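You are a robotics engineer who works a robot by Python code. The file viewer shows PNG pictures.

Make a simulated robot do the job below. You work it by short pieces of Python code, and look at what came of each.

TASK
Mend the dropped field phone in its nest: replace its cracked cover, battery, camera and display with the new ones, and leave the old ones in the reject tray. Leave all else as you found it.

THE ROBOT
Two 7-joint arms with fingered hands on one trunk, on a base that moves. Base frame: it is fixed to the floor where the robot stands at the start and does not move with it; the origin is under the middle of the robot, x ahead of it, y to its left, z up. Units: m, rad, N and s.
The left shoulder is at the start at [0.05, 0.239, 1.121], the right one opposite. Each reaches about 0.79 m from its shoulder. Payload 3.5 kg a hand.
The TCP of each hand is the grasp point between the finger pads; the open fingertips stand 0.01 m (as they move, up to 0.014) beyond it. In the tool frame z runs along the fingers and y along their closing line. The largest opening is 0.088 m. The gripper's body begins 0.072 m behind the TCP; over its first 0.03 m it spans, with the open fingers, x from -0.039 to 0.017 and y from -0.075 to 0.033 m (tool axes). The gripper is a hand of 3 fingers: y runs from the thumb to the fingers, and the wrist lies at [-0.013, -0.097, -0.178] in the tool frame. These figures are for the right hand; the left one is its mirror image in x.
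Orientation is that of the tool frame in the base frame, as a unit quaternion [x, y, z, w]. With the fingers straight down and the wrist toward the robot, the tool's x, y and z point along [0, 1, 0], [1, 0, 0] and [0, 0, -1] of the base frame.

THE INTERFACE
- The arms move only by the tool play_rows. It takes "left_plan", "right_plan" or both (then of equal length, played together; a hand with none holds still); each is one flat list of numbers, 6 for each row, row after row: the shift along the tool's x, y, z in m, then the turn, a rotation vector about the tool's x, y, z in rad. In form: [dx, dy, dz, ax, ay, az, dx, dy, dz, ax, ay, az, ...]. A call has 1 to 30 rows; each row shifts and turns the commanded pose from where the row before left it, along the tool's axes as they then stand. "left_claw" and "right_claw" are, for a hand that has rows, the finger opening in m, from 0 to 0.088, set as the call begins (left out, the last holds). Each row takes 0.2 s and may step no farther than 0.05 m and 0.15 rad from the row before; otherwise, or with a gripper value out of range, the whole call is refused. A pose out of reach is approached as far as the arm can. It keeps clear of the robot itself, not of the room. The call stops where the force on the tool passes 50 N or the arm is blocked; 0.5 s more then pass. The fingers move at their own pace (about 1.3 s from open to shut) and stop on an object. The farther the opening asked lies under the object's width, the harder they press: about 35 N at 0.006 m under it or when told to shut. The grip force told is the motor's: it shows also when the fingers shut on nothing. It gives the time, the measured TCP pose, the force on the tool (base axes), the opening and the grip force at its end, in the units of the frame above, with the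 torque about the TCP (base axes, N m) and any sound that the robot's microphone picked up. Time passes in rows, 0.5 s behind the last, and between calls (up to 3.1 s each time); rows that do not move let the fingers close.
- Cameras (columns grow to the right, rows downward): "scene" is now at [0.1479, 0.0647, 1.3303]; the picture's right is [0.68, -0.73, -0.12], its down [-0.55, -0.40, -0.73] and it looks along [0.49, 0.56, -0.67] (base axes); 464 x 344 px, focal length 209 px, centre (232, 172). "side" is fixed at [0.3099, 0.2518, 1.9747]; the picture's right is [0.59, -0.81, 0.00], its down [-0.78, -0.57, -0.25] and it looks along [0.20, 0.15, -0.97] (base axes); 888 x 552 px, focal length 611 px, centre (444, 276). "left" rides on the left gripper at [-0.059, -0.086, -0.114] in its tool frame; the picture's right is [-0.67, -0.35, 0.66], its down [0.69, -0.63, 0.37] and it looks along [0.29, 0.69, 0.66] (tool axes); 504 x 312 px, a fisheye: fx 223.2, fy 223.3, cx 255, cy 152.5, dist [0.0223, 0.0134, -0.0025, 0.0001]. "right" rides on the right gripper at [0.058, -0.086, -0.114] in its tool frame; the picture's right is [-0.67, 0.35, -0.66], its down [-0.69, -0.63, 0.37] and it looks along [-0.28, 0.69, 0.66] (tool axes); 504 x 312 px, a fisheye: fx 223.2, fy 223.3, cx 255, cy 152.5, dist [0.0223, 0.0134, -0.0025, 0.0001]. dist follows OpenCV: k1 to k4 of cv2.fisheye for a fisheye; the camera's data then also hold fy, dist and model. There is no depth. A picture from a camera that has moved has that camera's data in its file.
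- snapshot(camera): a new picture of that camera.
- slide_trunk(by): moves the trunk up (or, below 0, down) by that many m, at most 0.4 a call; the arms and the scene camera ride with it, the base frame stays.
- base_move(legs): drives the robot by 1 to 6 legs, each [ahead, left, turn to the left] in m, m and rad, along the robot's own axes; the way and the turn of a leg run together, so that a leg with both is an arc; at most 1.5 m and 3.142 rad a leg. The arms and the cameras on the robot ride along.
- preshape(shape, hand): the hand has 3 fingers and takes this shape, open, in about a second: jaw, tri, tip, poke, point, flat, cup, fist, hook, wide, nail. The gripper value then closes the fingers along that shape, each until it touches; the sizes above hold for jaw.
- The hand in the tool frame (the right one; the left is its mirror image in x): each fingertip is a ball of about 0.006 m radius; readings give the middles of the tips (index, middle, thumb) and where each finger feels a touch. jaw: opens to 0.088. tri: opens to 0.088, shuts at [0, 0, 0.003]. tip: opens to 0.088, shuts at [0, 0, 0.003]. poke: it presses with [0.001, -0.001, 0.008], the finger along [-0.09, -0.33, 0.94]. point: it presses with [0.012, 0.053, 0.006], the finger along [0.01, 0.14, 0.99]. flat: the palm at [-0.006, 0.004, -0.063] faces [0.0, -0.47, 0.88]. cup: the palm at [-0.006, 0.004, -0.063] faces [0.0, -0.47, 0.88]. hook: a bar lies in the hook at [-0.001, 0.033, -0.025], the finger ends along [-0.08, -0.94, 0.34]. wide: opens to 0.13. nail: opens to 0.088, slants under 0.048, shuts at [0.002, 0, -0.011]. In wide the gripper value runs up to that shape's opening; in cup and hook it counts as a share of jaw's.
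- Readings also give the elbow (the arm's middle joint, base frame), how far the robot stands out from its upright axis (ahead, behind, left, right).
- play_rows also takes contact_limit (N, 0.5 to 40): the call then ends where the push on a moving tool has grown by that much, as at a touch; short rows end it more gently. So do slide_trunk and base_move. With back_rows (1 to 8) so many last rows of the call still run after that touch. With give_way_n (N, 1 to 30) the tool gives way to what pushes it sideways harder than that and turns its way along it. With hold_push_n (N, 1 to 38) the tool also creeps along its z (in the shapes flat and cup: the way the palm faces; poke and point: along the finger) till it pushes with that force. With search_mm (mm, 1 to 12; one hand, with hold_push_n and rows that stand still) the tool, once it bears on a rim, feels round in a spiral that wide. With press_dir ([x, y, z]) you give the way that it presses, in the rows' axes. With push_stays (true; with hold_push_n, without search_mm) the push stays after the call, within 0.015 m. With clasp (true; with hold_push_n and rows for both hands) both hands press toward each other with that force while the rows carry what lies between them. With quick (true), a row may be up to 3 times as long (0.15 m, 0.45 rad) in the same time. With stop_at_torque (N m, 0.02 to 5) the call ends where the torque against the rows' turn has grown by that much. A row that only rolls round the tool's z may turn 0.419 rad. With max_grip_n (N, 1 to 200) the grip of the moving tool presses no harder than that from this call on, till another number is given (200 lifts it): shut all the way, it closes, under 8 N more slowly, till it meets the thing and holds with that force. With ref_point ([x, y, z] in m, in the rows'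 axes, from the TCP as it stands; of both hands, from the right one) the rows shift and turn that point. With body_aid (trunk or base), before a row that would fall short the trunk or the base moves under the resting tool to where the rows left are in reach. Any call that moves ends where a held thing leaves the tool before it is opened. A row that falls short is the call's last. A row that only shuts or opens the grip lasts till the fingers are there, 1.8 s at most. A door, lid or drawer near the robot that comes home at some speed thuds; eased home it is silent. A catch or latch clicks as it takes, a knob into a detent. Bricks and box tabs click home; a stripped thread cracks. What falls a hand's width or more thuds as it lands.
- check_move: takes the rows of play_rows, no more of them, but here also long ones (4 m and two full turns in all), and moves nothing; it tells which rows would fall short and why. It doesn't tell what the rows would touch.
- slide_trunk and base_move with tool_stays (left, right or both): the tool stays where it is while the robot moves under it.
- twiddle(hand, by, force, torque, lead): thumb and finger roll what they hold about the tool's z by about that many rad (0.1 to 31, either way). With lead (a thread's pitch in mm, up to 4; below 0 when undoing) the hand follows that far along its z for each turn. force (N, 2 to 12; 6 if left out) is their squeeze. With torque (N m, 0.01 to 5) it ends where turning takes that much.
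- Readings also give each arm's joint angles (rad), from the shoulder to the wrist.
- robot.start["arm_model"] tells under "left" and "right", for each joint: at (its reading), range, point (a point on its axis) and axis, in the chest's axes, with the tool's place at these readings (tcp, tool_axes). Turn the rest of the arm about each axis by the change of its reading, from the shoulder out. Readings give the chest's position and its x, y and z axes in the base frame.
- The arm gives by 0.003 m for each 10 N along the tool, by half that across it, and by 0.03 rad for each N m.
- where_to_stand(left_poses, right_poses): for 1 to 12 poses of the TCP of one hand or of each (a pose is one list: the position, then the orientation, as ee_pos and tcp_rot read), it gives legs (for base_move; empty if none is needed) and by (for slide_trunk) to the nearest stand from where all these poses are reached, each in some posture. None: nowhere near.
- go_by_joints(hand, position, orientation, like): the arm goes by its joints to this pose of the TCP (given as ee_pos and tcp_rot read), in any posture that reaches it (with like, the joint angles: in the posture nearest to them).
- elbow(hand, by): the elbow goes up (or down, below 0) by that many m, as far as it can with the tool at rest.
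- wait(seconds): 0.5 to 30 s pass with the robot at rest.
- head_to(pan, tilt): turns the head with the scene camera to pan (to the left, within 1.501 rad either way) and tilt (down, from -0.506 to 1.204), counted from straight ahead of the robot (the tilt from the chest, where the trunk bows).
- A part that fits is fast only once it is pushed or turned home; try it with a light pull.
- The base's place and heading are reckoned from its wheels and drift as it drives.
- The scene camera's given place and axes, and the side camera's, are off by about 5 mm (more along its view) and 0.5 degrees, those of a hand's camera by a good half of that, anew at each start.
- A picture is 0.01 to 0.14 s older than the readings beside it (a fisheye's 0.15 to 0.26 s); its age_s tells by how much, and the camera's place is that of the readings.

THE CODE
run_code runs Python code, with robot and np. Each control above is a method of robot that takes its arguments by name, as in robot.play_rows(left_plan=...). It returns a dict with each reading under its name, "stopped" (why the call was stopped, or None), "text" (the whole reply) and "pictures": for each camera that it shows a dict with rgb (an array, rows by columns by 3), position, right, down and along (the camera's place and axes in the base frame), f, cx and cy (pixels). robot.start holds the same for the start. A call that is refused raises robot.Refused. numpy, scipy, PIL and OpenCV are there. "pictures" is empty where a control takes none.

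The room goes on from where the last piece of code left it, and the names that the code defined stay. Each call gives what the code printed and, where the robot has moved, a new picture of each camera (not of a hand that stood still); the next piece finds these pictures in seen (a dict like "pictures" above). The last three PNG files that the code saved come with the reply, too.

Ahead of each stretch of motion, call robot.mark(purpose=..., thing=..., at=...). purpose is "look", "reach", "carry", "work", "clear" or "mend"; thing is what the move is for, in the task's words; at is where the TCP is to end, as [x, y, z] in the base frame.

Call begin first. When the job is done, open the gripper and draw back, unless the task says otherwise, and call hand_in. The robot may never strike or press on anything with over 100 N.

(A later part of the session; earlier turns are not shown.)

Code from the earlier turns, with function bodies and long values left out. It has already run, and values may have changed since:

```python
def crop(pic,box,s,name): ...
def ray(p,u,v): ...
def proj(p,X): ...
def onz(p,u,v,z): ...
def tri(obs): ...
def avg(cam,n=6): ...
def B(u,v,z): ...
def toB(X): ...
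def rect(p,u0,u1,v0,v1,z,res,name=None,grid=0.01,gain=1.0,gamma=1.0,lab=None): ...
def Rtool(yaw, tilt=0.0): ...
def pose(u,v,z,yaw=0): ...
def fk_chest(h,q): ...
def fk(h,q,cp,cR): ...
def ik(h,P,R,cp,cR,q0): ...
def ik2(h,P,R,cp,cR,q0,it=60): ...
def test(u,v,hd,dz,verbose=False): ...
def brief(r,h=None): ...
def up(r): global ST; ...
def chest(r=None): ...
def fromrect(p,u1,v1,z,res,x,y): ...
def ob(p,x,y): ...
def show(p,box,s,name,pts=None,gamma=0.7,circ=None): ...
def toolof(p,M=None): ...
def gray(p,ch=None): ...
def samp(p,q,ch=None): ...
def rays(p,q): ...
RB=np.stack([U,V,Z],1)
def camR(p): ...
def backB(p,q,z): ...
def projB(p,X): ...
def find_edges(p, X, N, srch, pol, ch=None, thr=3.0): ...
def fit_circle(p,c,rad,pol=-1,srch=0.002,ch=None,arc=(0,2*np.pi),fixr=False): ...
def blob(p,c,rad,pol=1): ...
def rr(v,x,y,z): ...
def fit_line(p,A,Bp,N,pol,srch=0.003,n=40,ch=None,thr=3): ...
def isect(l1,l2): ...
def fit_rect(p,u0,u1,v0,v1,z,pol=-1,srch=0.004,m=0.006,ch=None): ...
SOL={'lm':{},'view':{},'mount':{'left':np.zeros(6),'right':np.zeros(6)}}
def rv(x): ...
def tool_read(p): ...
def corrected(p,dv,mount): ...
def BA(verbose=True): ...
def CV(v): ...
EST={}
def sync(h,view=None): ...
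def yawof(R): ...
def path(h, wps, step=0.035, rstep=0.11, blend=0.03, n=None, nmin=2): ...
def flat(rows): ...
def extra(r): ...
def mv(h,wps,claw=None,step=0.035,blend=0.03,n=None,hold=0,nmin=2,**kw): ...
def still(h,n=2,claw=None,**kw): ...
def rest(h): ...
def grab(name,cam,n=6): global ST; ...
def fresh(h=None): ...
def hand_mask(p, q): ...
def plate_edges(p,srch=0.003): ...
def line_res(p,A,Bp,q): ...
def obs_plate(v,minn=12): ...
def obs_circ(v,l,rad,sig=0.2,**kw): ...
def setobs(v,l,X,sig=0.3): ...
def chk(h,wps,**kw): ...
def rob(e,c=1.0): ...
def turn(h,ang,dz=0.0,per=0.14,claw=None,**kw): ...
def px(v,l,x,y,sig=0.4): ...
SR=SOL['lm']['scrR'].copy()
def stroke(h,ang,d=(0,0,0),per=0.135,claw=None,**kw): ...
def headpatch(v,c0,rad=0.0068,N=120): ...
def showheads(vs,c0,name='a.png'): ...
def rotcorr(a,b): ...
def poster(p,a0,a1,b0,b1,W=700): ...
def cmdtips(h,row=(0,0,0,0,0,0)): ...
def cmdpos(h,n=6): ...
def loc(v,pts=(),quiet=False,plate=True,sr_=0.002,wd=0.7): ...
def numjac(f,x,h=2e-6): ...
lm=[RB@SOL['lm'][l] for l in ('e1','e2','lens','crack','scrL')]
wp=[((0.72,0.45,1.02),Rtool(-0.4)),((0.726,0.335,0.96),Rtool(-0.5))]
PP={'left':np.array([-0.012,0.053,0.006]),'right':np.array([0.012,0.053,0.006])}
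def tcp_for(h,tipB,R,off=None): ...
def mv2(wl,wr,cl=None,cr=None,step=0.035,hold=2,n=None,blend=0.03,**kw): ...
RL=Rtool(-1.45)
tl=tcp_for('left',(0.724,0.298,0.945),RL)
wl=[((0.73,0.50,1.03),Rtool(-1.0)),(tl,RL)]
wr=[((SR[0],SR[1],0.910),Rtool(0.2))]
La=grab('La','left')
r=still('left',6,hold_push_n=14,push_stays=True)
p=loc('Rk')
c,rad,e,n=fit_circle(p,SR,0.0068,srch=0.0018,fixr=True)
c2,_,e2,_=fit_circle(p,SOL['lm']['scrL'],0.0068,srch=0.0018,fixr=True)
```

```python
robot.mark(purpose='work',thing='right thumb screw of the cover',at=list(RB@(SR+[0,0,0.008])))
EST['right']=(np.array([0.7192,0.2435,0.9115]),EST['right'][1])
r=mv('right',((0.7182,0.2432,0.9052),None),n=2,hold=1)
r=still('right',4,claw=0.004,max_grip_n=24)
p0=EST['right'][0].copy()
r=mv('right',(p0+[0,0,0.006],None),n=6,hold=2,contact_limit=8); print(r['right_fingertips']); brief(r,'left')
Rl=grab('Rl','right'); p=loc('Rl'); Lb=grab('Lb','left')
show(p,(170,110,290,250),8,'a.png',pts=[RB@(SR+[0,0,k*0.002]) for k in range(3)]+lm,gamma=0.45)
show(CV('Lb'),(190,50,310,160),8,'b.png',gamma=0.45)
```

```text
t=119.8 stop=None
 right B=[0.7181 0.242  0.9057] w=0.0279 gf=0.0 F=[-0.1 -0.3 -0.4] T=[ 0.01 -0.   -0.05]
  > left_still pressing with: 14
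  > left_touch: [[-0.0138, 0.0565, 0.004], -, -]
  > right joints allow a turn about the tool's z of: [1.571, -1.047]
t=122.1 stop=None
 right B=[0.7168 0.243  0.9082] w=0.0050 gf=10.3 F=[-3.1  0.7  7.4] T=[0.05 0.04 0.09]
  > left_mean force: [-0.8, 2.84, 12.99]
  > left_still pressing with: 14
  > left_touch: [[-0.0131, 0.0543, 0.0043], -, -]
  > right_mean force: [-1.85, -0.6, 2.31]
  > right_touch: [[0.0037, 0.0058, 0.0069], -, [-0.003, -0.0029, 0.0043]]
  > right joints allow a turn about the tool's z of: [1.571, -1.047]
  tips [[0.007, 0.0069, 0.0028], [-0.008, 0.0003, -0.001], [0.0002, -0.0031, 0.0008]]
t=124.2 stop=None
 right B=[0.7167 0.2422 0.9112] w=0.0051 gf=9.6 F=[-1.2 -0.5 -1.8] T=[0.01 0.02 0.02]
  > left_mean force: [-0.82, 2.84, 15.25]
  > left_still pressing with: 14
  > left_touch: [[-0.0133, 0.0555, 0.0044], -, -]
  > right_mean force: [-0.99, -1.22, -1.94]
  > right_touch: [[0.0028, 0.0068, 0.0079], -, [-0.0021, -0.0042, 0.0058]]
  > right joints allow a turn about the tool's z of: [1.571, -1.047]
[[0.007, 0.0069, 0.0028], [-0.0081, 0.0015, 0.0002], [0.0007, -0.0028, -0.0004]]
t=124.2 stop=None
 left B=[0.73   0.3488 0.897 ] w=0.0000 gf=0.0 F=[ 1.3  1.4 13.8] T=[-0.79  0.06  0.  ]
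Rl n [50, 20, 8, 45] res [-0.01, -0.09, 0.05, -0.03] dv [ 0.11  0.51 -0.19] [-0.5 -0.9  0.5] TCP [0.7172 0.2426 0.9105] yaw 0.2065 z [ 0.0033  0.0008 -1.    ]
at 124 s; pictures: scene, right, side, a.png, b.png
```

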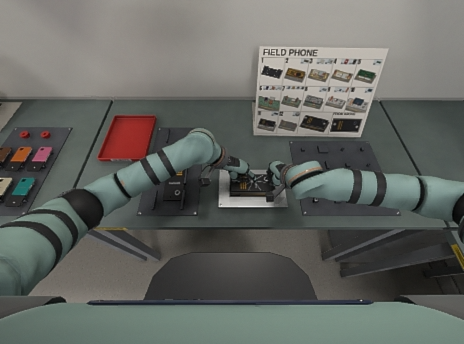

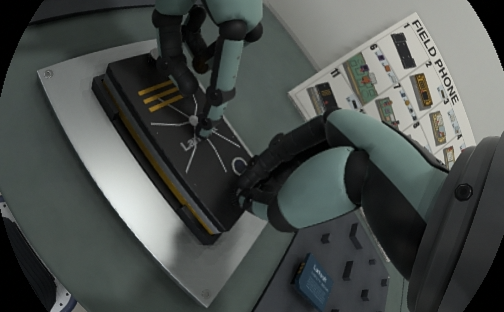

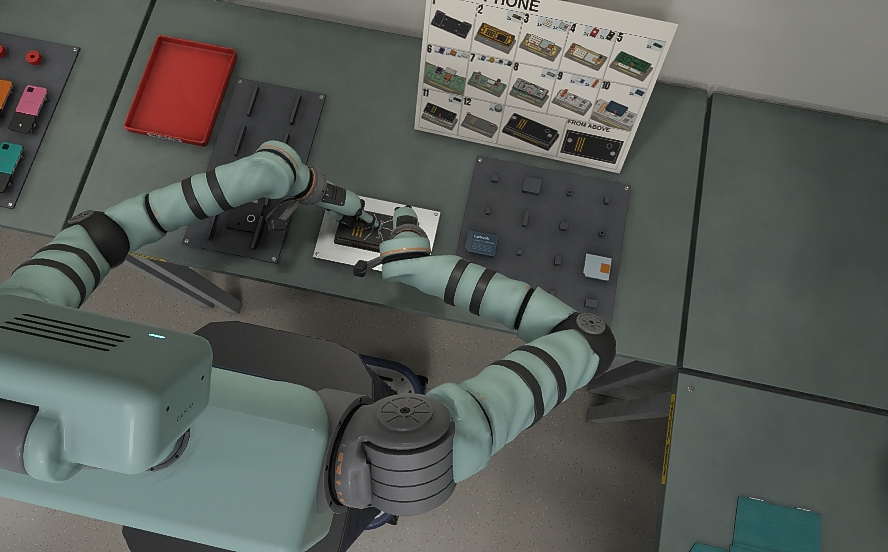

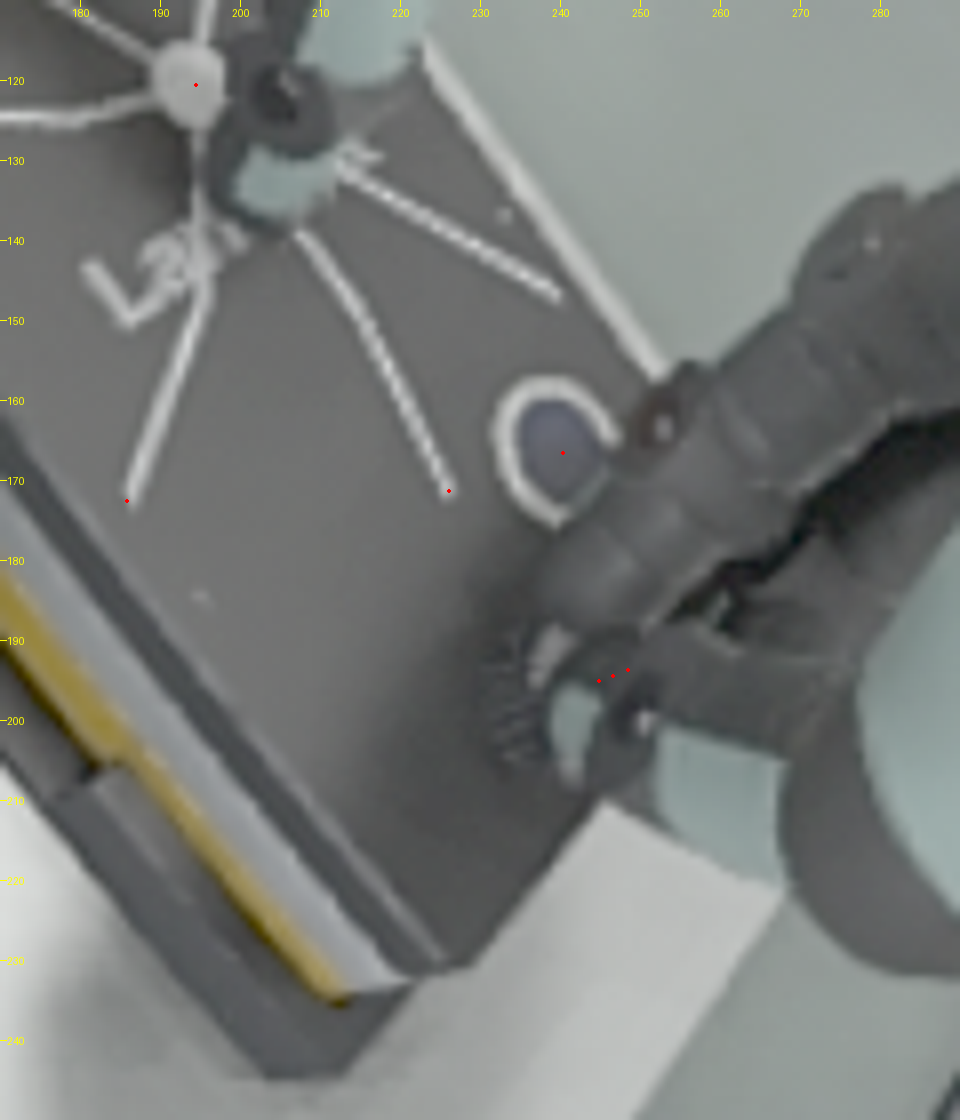

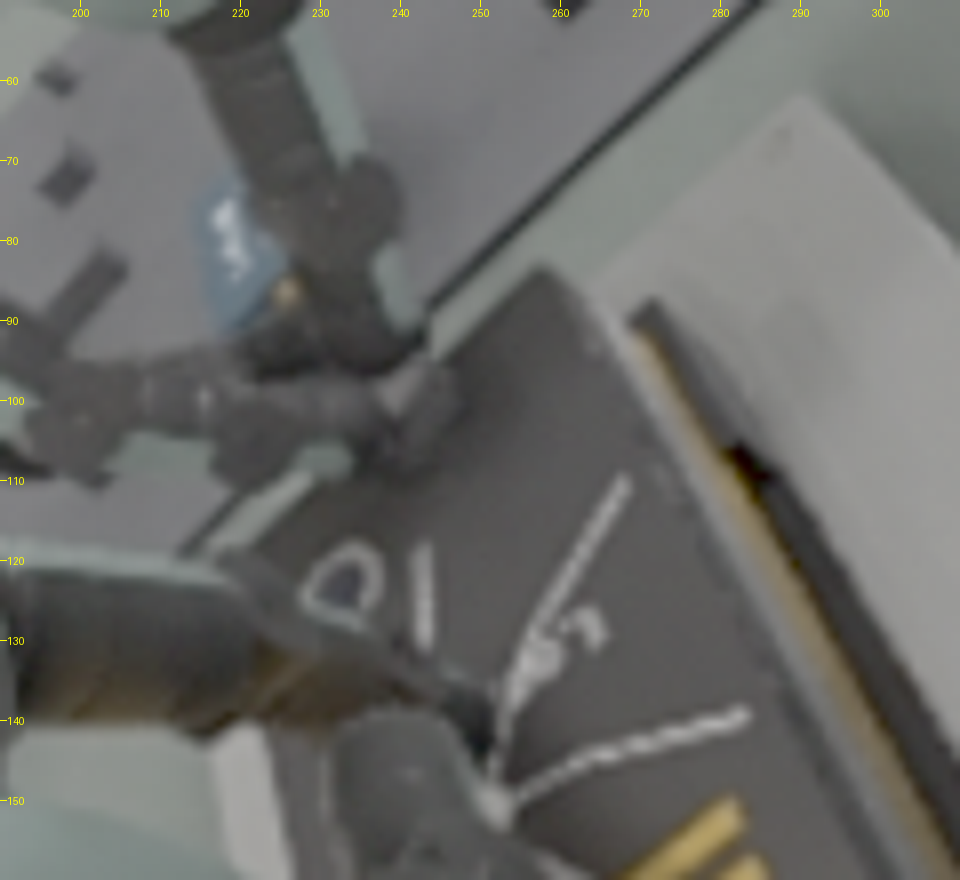

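```python
robot.mark(purpose='mend',thing='right thumb screw of the cover',at=list(RB@(SR+[0,0,0.001])))
r=still('right',2,claw=0.024)
r=mv('right',((0.7186,0.2436,0.9058),None),n=2,hold=0)
r=still('right',4,hold_push_n=3)
Rm=grab('Rm','right'); p=loc('Rm')
c,rad,e,n=fit_circle(p,SR,0.0068,srch=0.0018,fixr=True); print(c,e)
show(p,(200,140,300,250),10,'a.png',circ=[(p['tp']+p['tR']@t,0.006) for t in Rm['tips']],pts=[RB@(SR+[0,0,k*0.002]) for k in range(3)],gamma=0.45)
```

```text
t=125.4 stop=None
 right B=[0.7165 0.2414 0.9101] w=0.0248 gf=0.1 F=[-0.5  1.1  0.1] T=[ 0.    0.   -0.01]
  > left_mean force: [-0.66, 1.74, 14.39]
  > left_still pressing with: 14
  > left_touch: [[-0.0127, 0.0572, 0.0047], -, -]
  > right_mean force: [-0.45, -0.29, -0.39]
  > right joints allow a turn about the tool's z of: [1.571, -1.047]
  tips [[0.0085, 0.0182, 0.0027], [-0.0071, 0.0188, 0.0035], [0.0007, -0.0188, 0.0026]]
t=126.1 stop=None
 right B=[0.7172 0.2427 0.9055] w=0.0248 gf=0.0 F=[-0.   0.2  0.2] T=[-0.01  0.01  0.03]
  > left_still pressing with: 14
  > left_touch: [[-0.013, 0.0573, 0.0046], -, -]
  > right joints allow a turn about the tool's z of: [1.571, -1.047]
t=127.2 stop=None
 right B=[0.7185 0.2429 0.9049] w=0.0256 gf=0.0 F=[-1.1 -0.9  3.6] T=[-0.04  0.09 -0.03]
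  > left_mean force: [-0.48, 1.44, 13.9]
  > left_still pressing with: 14
  > left_touch: [[-0.0134, 0.0563, 0.0036], -, -]
  > right_mean force: [-0.24, 0.12, 2.18]
  > right_touch: [[0.0087, 0.0189, 0.0105], [-0.0109, 0.0163, 0.0098], [0.0029, -0.0226, 0.0096]]
  > right joints allow a turn about the tool's z of: [1.571, -1.047]
  tips [[0.0085, 0.0182, 0.0027], [-0.0071, 0.0188, 0.0035], [0.0007, -0.0188, 0.0026]]
Rm n [50, 19, 9, 46] res [-0.02, -0.05, 0.03, -0.04] dv [-0.73 -0.51 -0.71] [-0.6 -0.4 -1.7] TCP [0.7179 0.2432 0.9047] yaw 0.2080 z [ 0.003   0.0021 -1.    ]
[0.7185 0.2431 0.9038] 0.10558203110081671
at 127 s; pictures: scene, right, side, a.png
```

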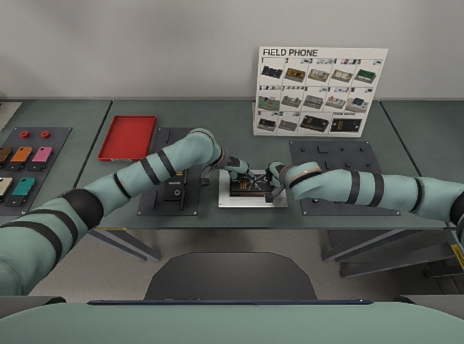

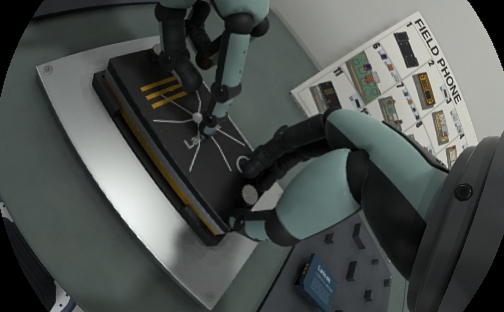

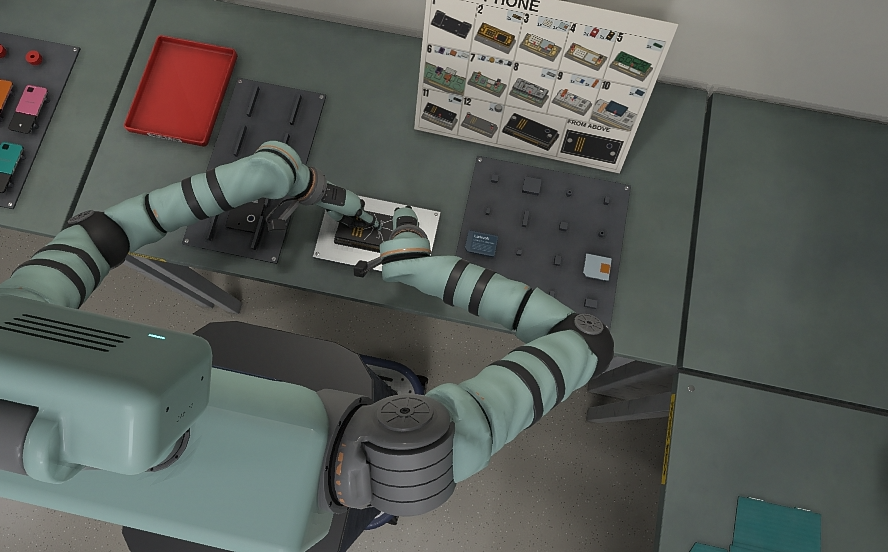

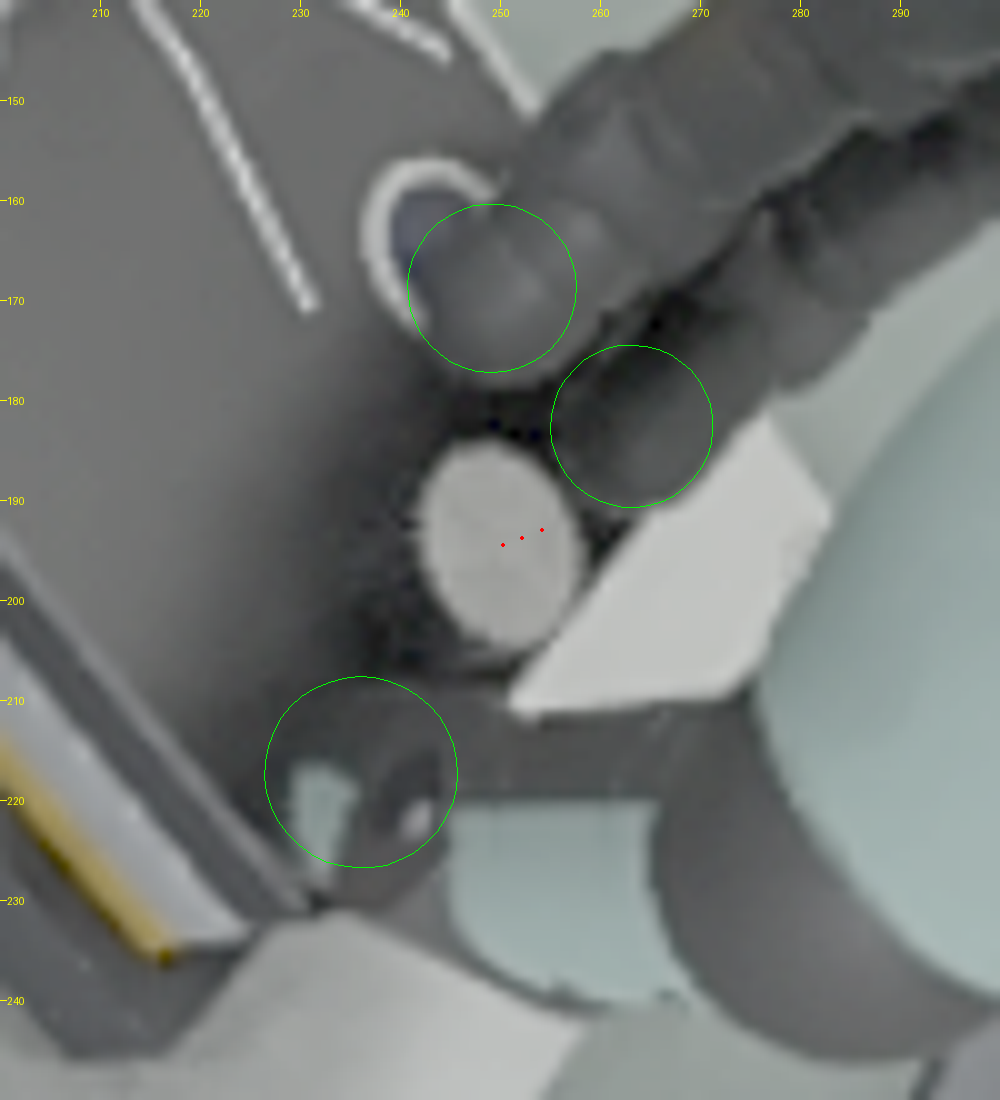

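```python
robot.mark(purpose='work',thing='right thumb screw of the cover',at=list(RB@(SR+[0,0,0.008])))
r=still('right',4,claw=0.0,max_grip_n=7,hold_push_n=3)
r=still('right',3,max_grip_n=13)
Rn=grab('Rn','right'); p=loc('Rn')
show(p,(215,155,285,235),10,'a.png',pts=[RB@(SR+[0,0,k*0.002]) for k in range(3)],gamma=0.45)
```

```text
t=128.5 stop=None
 right B=[0.719  0.243  0.9051] w=0.0088 gf=6.6 F=[1.5 1.1 2. ] T=[ 0.04  0.01 -0.01]
  > left_mean force: [-0.55, 1.27, 14.41]
  > left_still pressing with: 14
  > left_touch: [[-0.0127, 0.056, 0.0032], -, -]
  > right_mean force: [0.11, 0.47, 3.57]
  > right_touch: [[0.0047, 0.0069, 0.0052], [-0.0049, 0.0062, 0.0035], [-0.0001, -0.0072, 0.0034]]
  > right joints allow a turn about the tool's z of: [1.571, -1.047]
  tips [[0.0078, 0.0077, 0.0027], [-0.0065, 0.0085, 0.0034], [0.0004, -0.0128, 0.0023]]
t=129.4 stop=None
 right B=[0.7188 0.2428 0.905 ] w=0.0076 gf=13.3 F=[1.7 1.2 1.8] T=[-0.01 -0.07  0.01]
  > left_mean force: [0.05, 0.1, 13.96]
  > left_still pressing with: 14
  > left_touch: [[-0.0133, 0.0558, 0.0046], -, -]
  > right_mean force: [1.45, 1.62, 1.48]
  > right_touch: [[0.0052, 0.0052, 0.0033], [-0.0052, 0.0058, 0.0076], [-0.0008, -0.0068, 0.0024]]
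  > right joints allow a turn about the tool's z of: [1.571, -1.047]
  tips [[0.0068, 0.0073, 0.0031], [-0.0063, 0.0082, 0.0032], [-0.0003, -0.0109, 0.0024]]
Rn n [50, 19, 9, 46] res [-0.01, -0.02, 0.05, -0.0] dv [ 0.26 -0.04 -0.66] [-0.7  0.8 -0.3] TCP [0.7185 0.243  0.9047] yaw 0.2070 z [ 0.0058  0.0022 -1.    ]
at 129 s; pictures: scene, right, left, side, a.png
```

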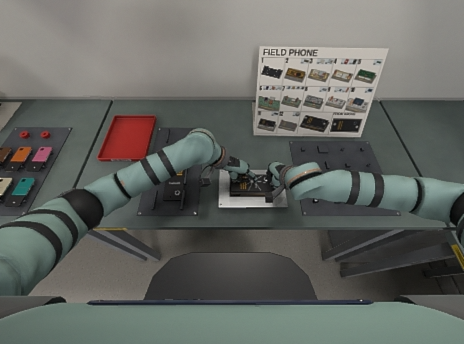

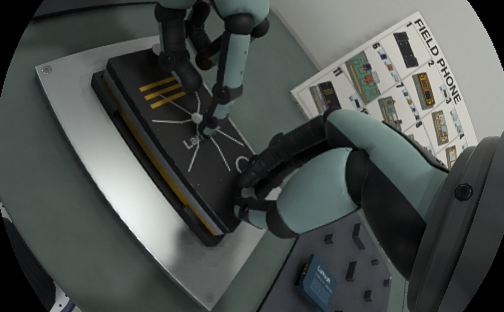

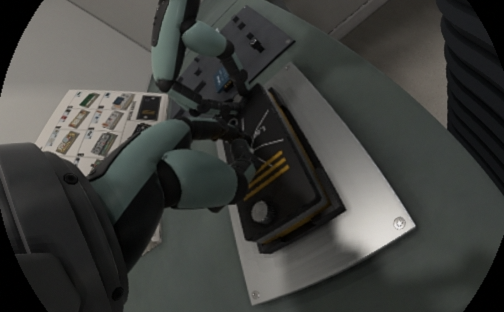

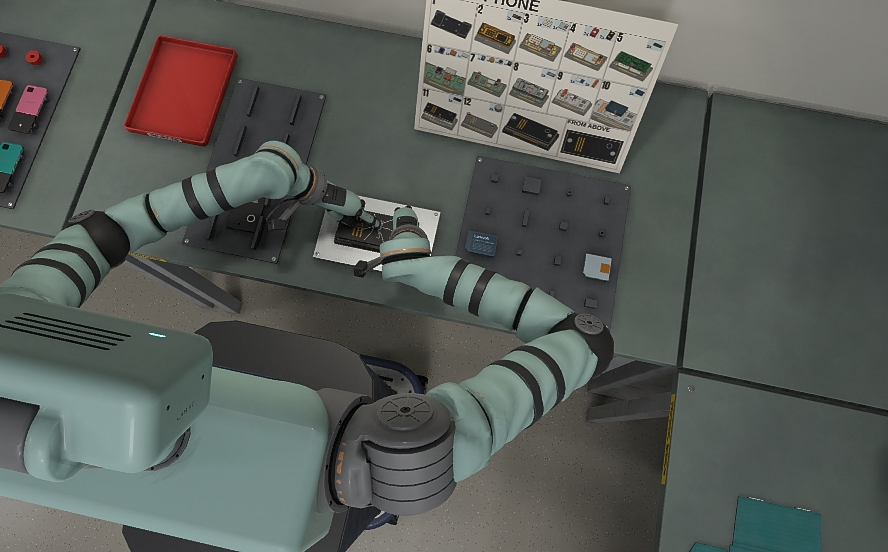

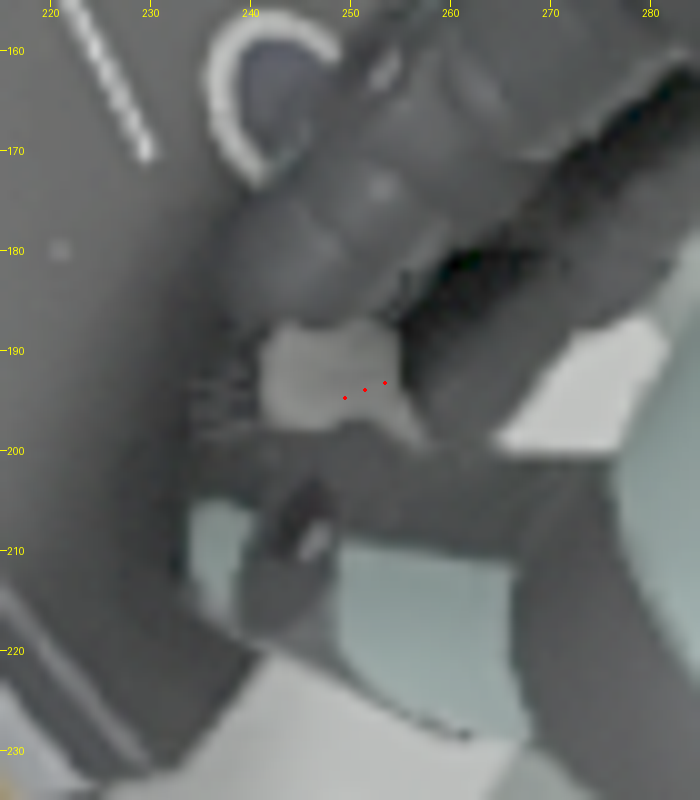

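```python
p0=EST['right'][0].copy()
r=mv('right',(p0+[0,0,0.004],None),n=5,hold=2,contact_limit=10); print(r['right_fingertips'])
Ro=grab('Ro','right'); p=loc('Ro'); Lc=grab('Lc','left')
show(p,(170,110,290,250),8,'a.png',pts=[RB@(SR+[0,0,k*0.002]) for k in range(3)]+lm,gamma=0.45)
show(CV('Lc'),(200,60,290,140),10,'b.png',gamma=0.45)
```

```text
t=131.0 stop=None
 right B=[0.7166 0.2439 0.9054] w=0.0066 gf=13.0 F=[ 2.9  1.2 -5.9] T=[-0.   -0.03  0.01]
  > left_mean force: [-0.22, 0.31, 13.88]
  > left_still pressing with: 14
  > left_touch: [[-0.0135, 0.0563, 0.0045], -, -]
  > right_mean force: [1.58, 2.65, -4.93]
  > right_touch: [[0.0056, 0.0052, 0.0031], [-0.0052, 0.0065, 0.0053], [-0.0003, -0.0064, 0.0036]]
  > right joints allow a turn about the tool's z of: [1.571, -1.047]
[[0.007, 0.0082, 0.0029], [-0.0071, 0.0085, 0.0039], [-0.0008, -0.0099, 0.0015]]
Ro n [50, 17, 8, 46] res [-0.01, -0.05, 0.03, -0.01] dv [ 0.48 -0.03  0.44] [-0.3 -0.   0.3] TCP [0.7176 0.2434 0.9062] yaw 0.2067 z [ 0.0021  0.0014 -1.    ]
at 131 s; pictures: scene, side, a.png, b.png
```

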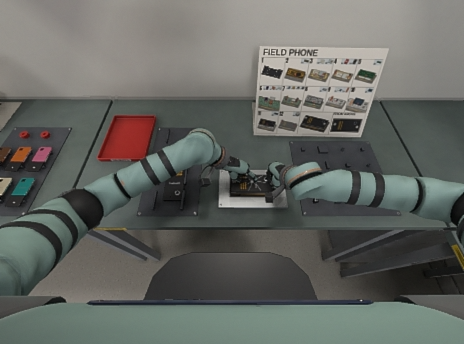

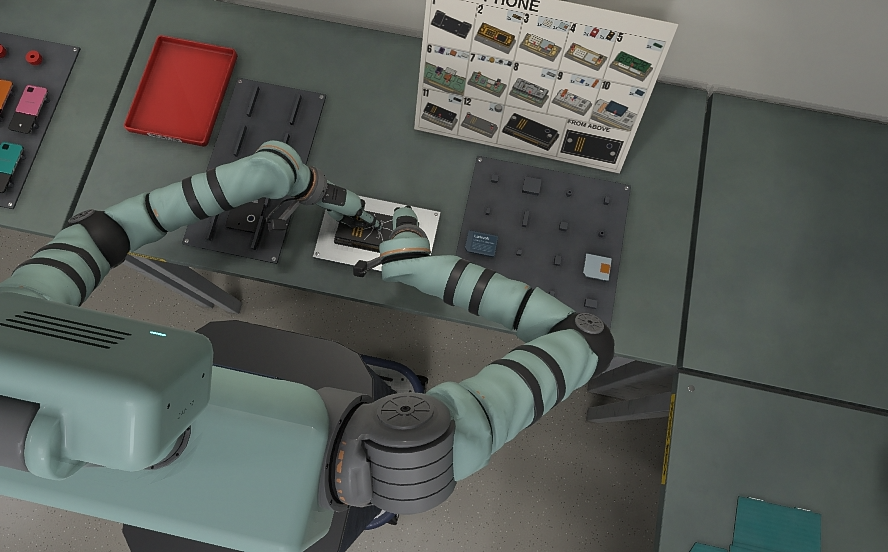

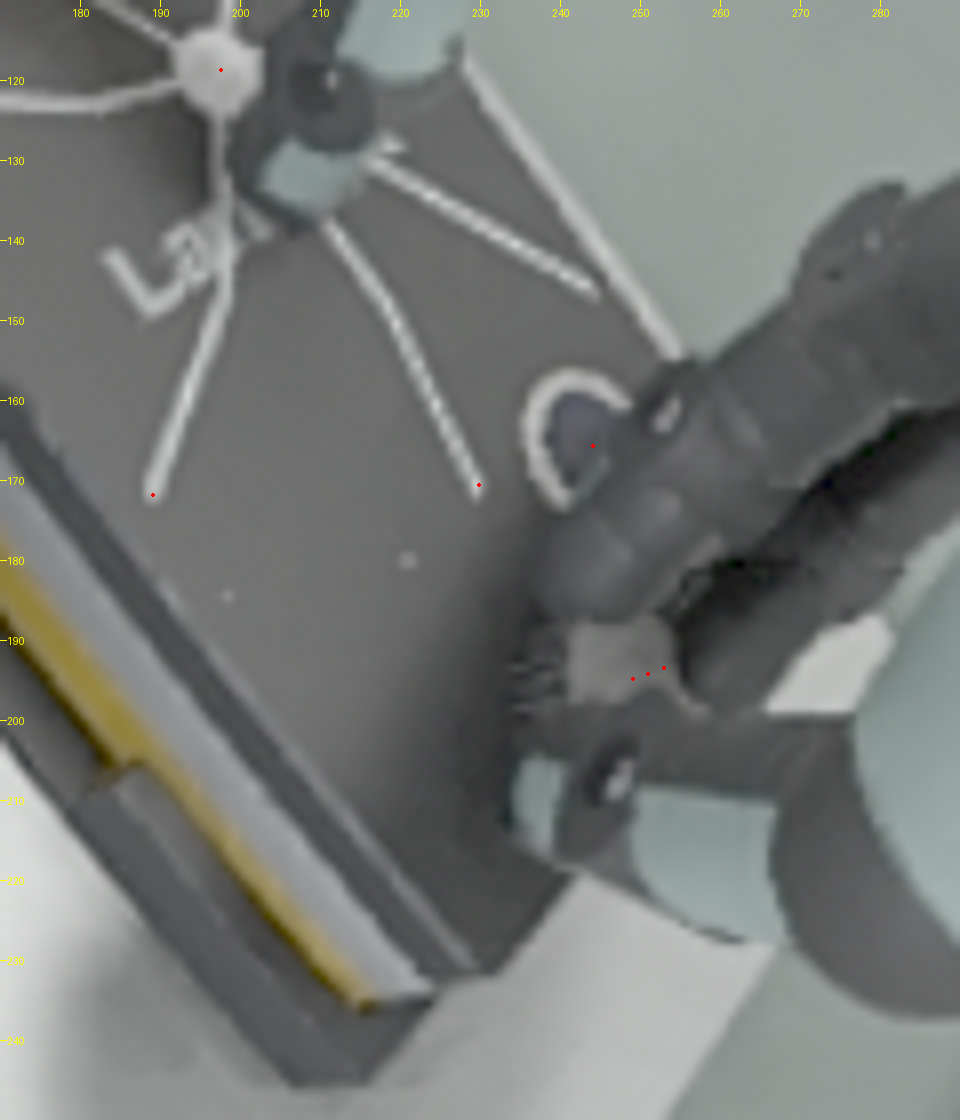

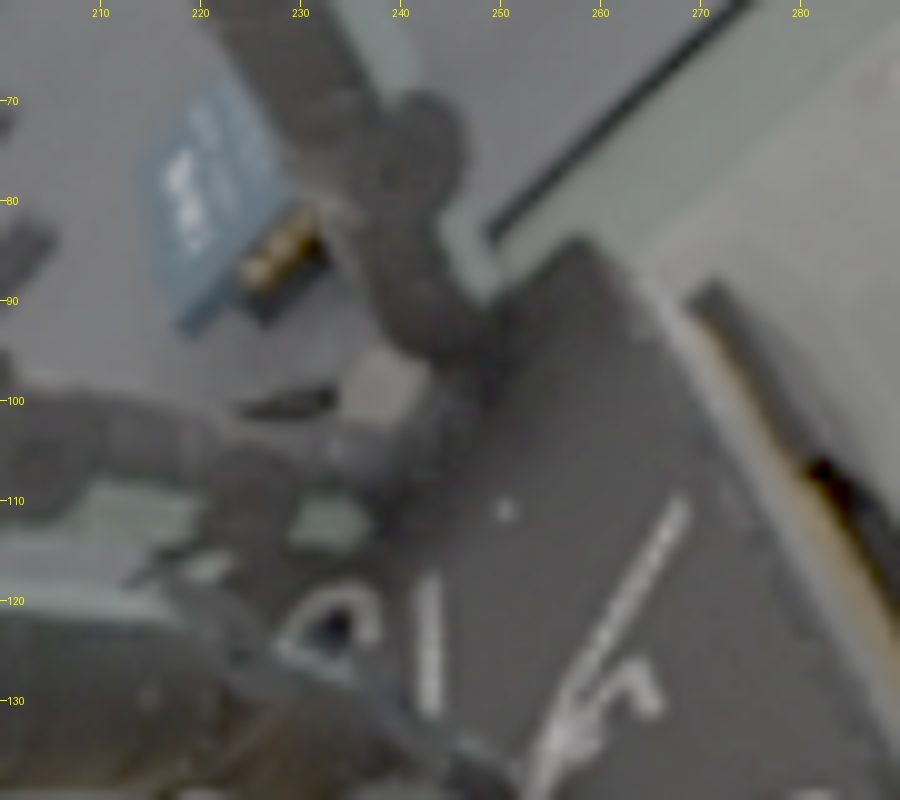

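```python
def torque(h,n=4):
    T=[];F=[];tp=[]
    for _ in range(n):
        r=up(robot.wait(seconds=0.5)); T.append(toB(r[h+'_ft_torque'])); F.append(toB(r[h+'_mean force'])); tp.append(r[h+'_fingertips'])
    print(' T',np.round(np.mean(T,0),3),'F',np.round(np.mean(F,0),1),'gf',r[h+'_gripper_force']); return r
r=stroke('right',0.3,d=(0,0.0003,-0.0015),per=0.05,stop_at_torque=0.3)
torque('right',3)
Rp=grab('Rp','right'); p=loc('Rp')
show(CV('Ro'),(215,155,285,235),10,'a.png',pts=[RB@(SR+[0,0,k*0.002]) for k in range(3)],gamma=0.45)
show(p,(215,155,285,235),10,'b.png',pts=[RB@(SR+[0,0,k*0.002]) for k in range(3)],gamma=0.45)
```

```text
t=132.7 stop=None
 right B=[0.7173 0.2431 0.9066] w=0.0067 gf=13.3 F=[ 1.2  0.5 -1.5] T=[-0.04 -0.04 -0.08]
  > left_still pressing with: 14
  > left_touch: [[-0.013, 0.0561, 0.004], -, -]
  > right_touch: [[0.0046, 0.006, 0.0027], [-0.0046, 0.0051, 0.0063], [0.0008, -0.0059, 0.003]]
  > right joints allow a turn about the tool's z of: [1.745, -0.698]
  tips [[0.007, 0.0082, 0.0029], [-0.0078, 0.0077, 0.0028], [0.0022, -0.0104, 0.0023]]
 T [-0.01  -0.014 -0.06 ] F [ 2.   0.3 -2.9] gf 13.2
Rp n [50, 12, 7, 44] res [0.0, 0.3, -0.09, 0.01] dv [ 0.63 -0.4  -0.1 ] [-0.   1.5 -0.1] TCP [0.7181 0.243  0.906 ] yaw 0.5021 z [ 0.0047  0.0004 -1.0001]
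at 134 s; pictures: scene, right, side, a.png, b.png
```

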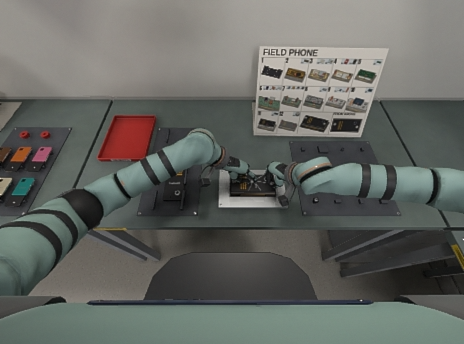

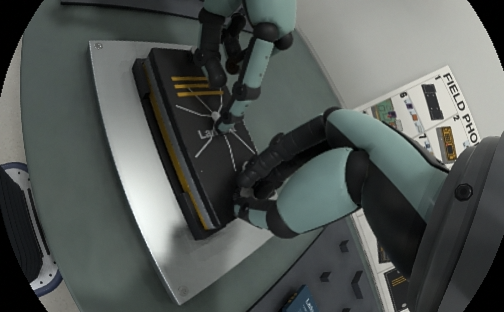

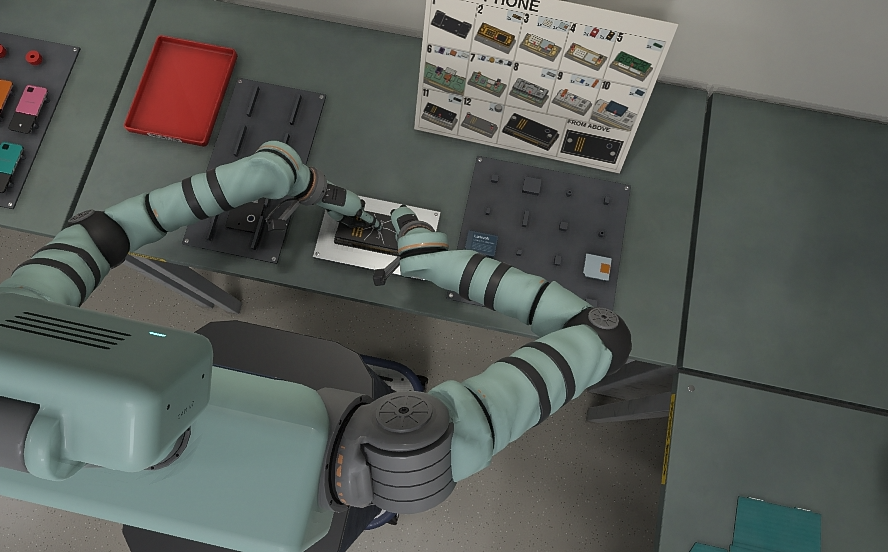

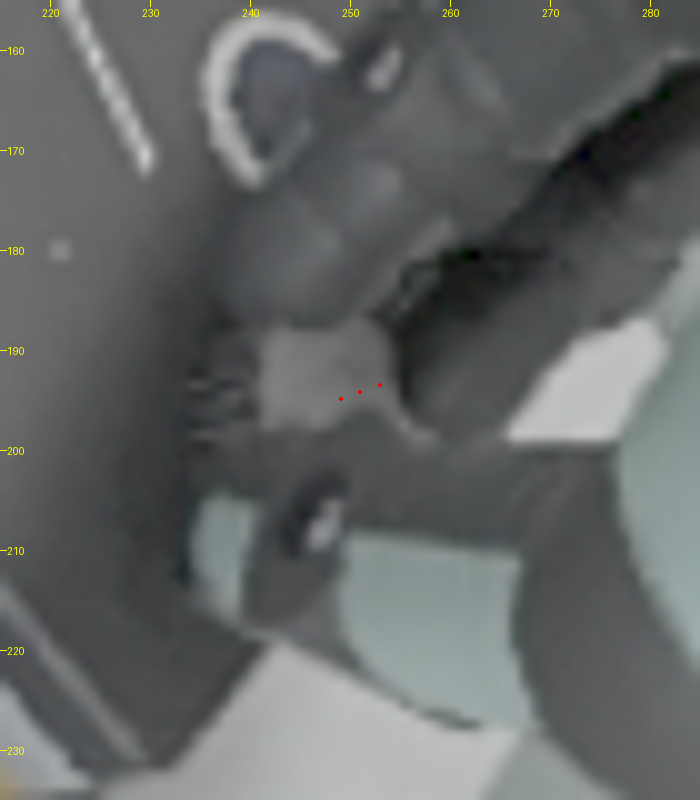

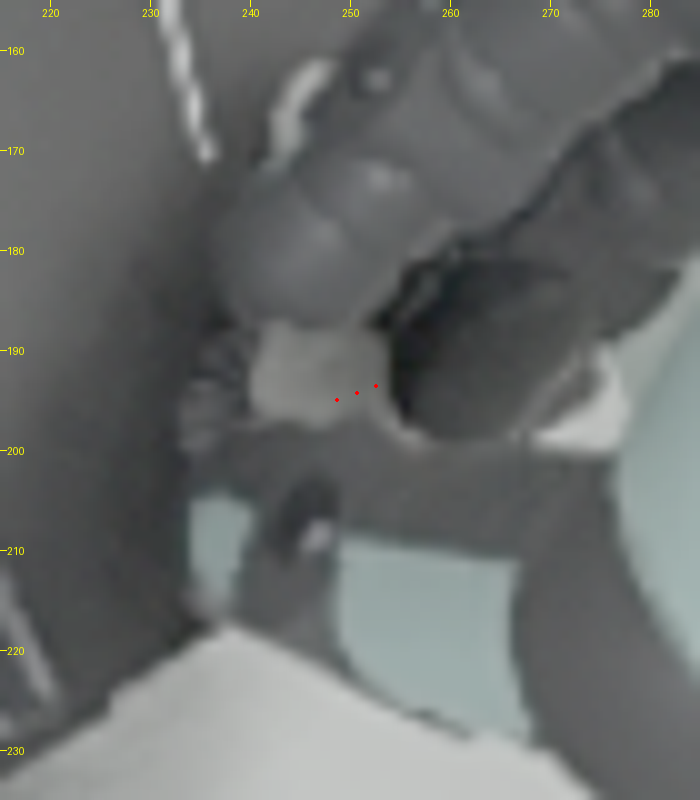

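```python
r=stroke('right',0.5,d=(0.0005,0,0),per=0.06,stop_at_torque=0.2)
torque('right',3)
Rq=grab('Rq','right'); p=loc('Rq'); Ld=grab('Ld','left')
show(p,(215,155,285,235),10,'b.png',pts=[RB@(SR+[0,0,k*0.002]) for k in range(3)],gamma=0.45)
show(CV('Ld'),(170,40,290,160),8,'a.png',gamma=0.45)
```

```text
t=136.7 stop=None
 right B=[0.7187 0.2443 0.9109] w=0.0049 gf=13.0 F=[3.8 2.7 4.5] T=[ 0.01 -0.04  0.02]
  > left_still pressing with: 14
  > left_touch: [[-0.0123, 0.0571, 0.0046], -, -]
  > right_touch: [[0.0056, 0.0027, 0.0071], [-0.0034, 0.0051, 0.0081], [-0.002, -0.0071, 0.0079]]
  > right joints allow a turn about the tool's z of: [2.269, -0.175]
  tips [[0.0072, 0.0033, 0.0025], [-0.0068, 0.0061, 0.0031], [-0.0056, -0.0049, 0.0007]]
 T [ 0.065 -0.018  0.003] F [3.6 2.3 3.8] gf 12.9
Rq n [50, 10, 17, 23] res [0.0, -0.08, 0.02, -0.07] dv [ 0.05  0.56 -0.93] [-0.6 -0.1 -1.2] TCP [0.7191 0.2443 0.9096] yaw 1.0046 z [ 0.0087  0.0076 -0.9999]
at 138 s; pictures: scene, right, left, side, b.png, a.png
```

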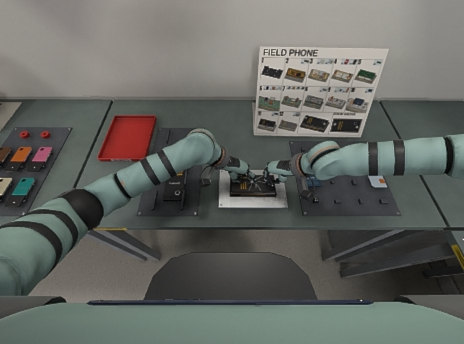

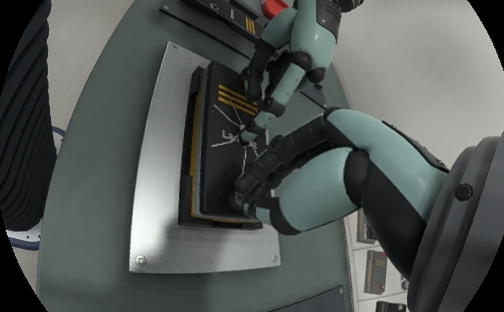

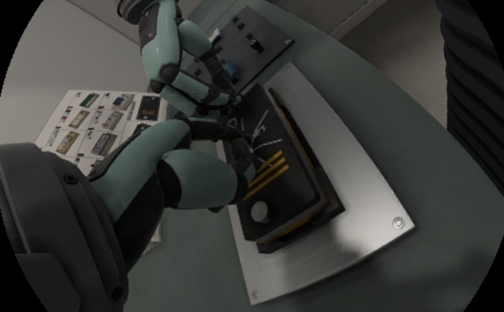

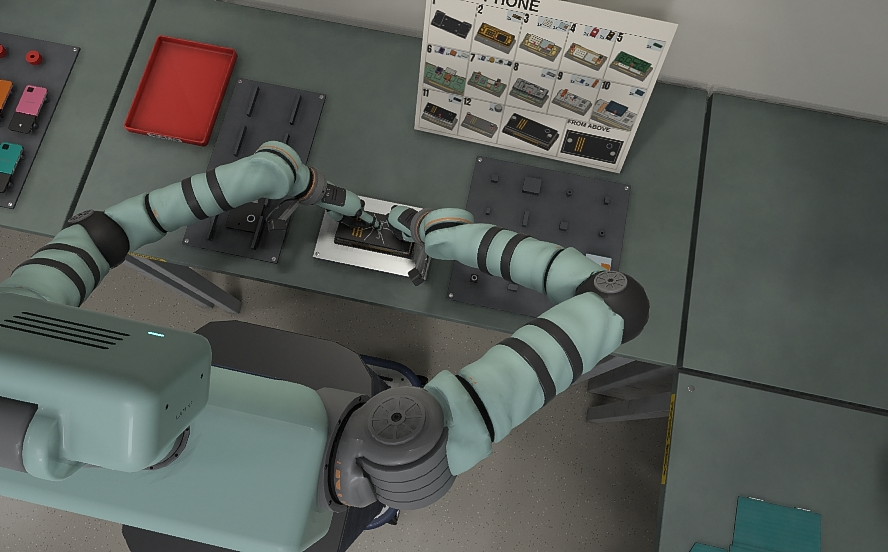

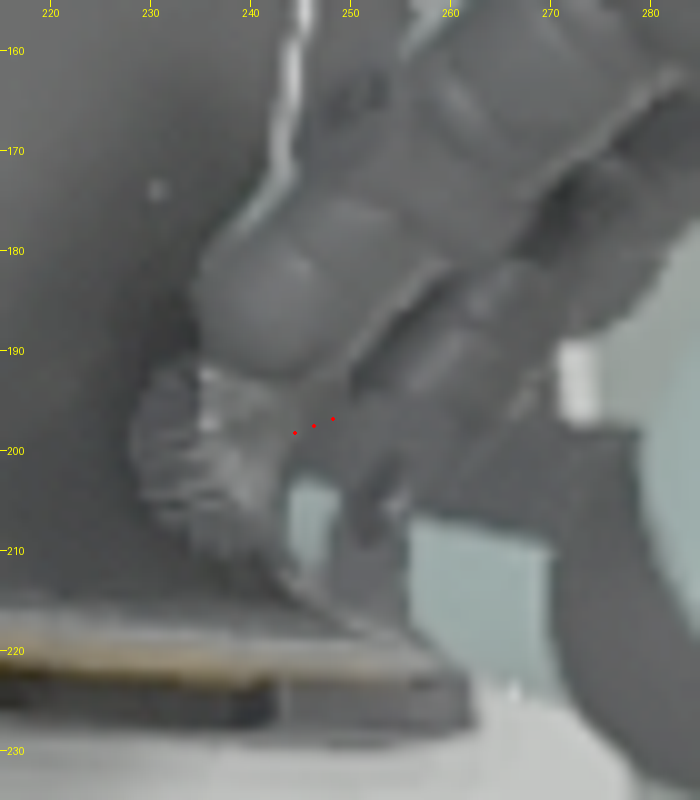

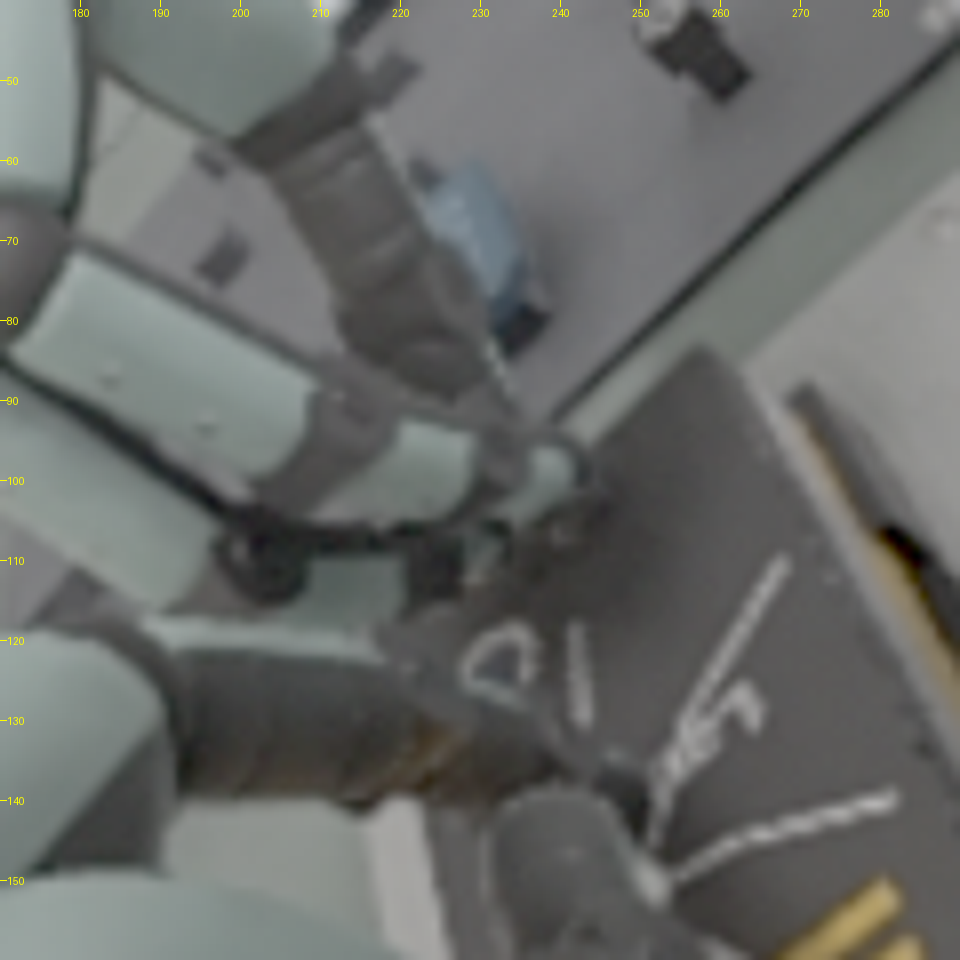

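```python
robot.mark(purpose='mend',thing='right thumb screw of the cover',at=list(RB@(SR+[0,0,0.001])))
r=still('right',2,claw=0.024)
c=cmdpos('right').mean(0); print('cmd',c,EST['right'][0])
r=mv('right',[((0.7186,0.2434,0.910),Rtool(0.5)),((0.7186,0.2434,0.9062),Rtool(-0.1))],step=0.04,blend=0.01,hold=1)
Rr=grab('Rr','right'); p=loc('Rr')
c,rad,e,n=fit_circle(p,SR,0.0068,srch=0.0018,fixr=True); print(c,e)
show(p,(200,140,300,250),10,'a.png',circ=[(p['tp']+p['tR']@t,0.006) for t in Rr['tips']],pts=[RB@(SR+[0,0,k*0.002]) for k in range(3)]+lm,gamma=0.45)
```

```text
t=140.3 stop=None
 right B=[0.7186 0.2443 0.9112] w=0.0242 gf=0.0 F=[-0.9  0.2  0. ] T=[-0.04  0.02 -0.02]
  > left_mean force: [-0.57, 2.05, 14.44]
  > left_still pressing with: 14
  > left_touch: [[-0.013, 0.0552, 0.0042], -, -]
  > right_mean force: [0.98, 0.22, 0.49]
  > right joints allow a turn about the tool's z of: [2.269, -0.175]
  tips [[0.0068, 0.0178, 0.0028], [-0.0085, 0.0187, 0.0025], [-0.0003, -0.0188, 0.0031]]
cmd [0.7166 0.2432 0.907 ] [0.7191 0.2439 0.9081]
t=143.2 stop=None
 right B=[0.7174 0.2428 0.9058] w=0.0242 gf=0.1 F=[-0.2  0.6  0.3] T=[-0.02 -0.01 -0.01]
  > left_still pressing with: 14
  > left_touch: [[-0.0129, 0.0553, 0.004], -, -]
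  > right joints allow a turn about the tool's z of: [1.222, -1.222]
Rr n [46, 27, 7, 38] res [-0.19, -0.0, 0.02, 0.08] dv [0.43 1.03 0.94] [ 0.4 -1.5  8.6] TCP [0.7178 0.243  0.9074] yaw -0.0831 z [ 0.0045  0.0012 -1.    ]
[0.7181 0.2431 0.9038] 0.1173210537730213
at 143 s; pictures: scene, right, side, a.png
```

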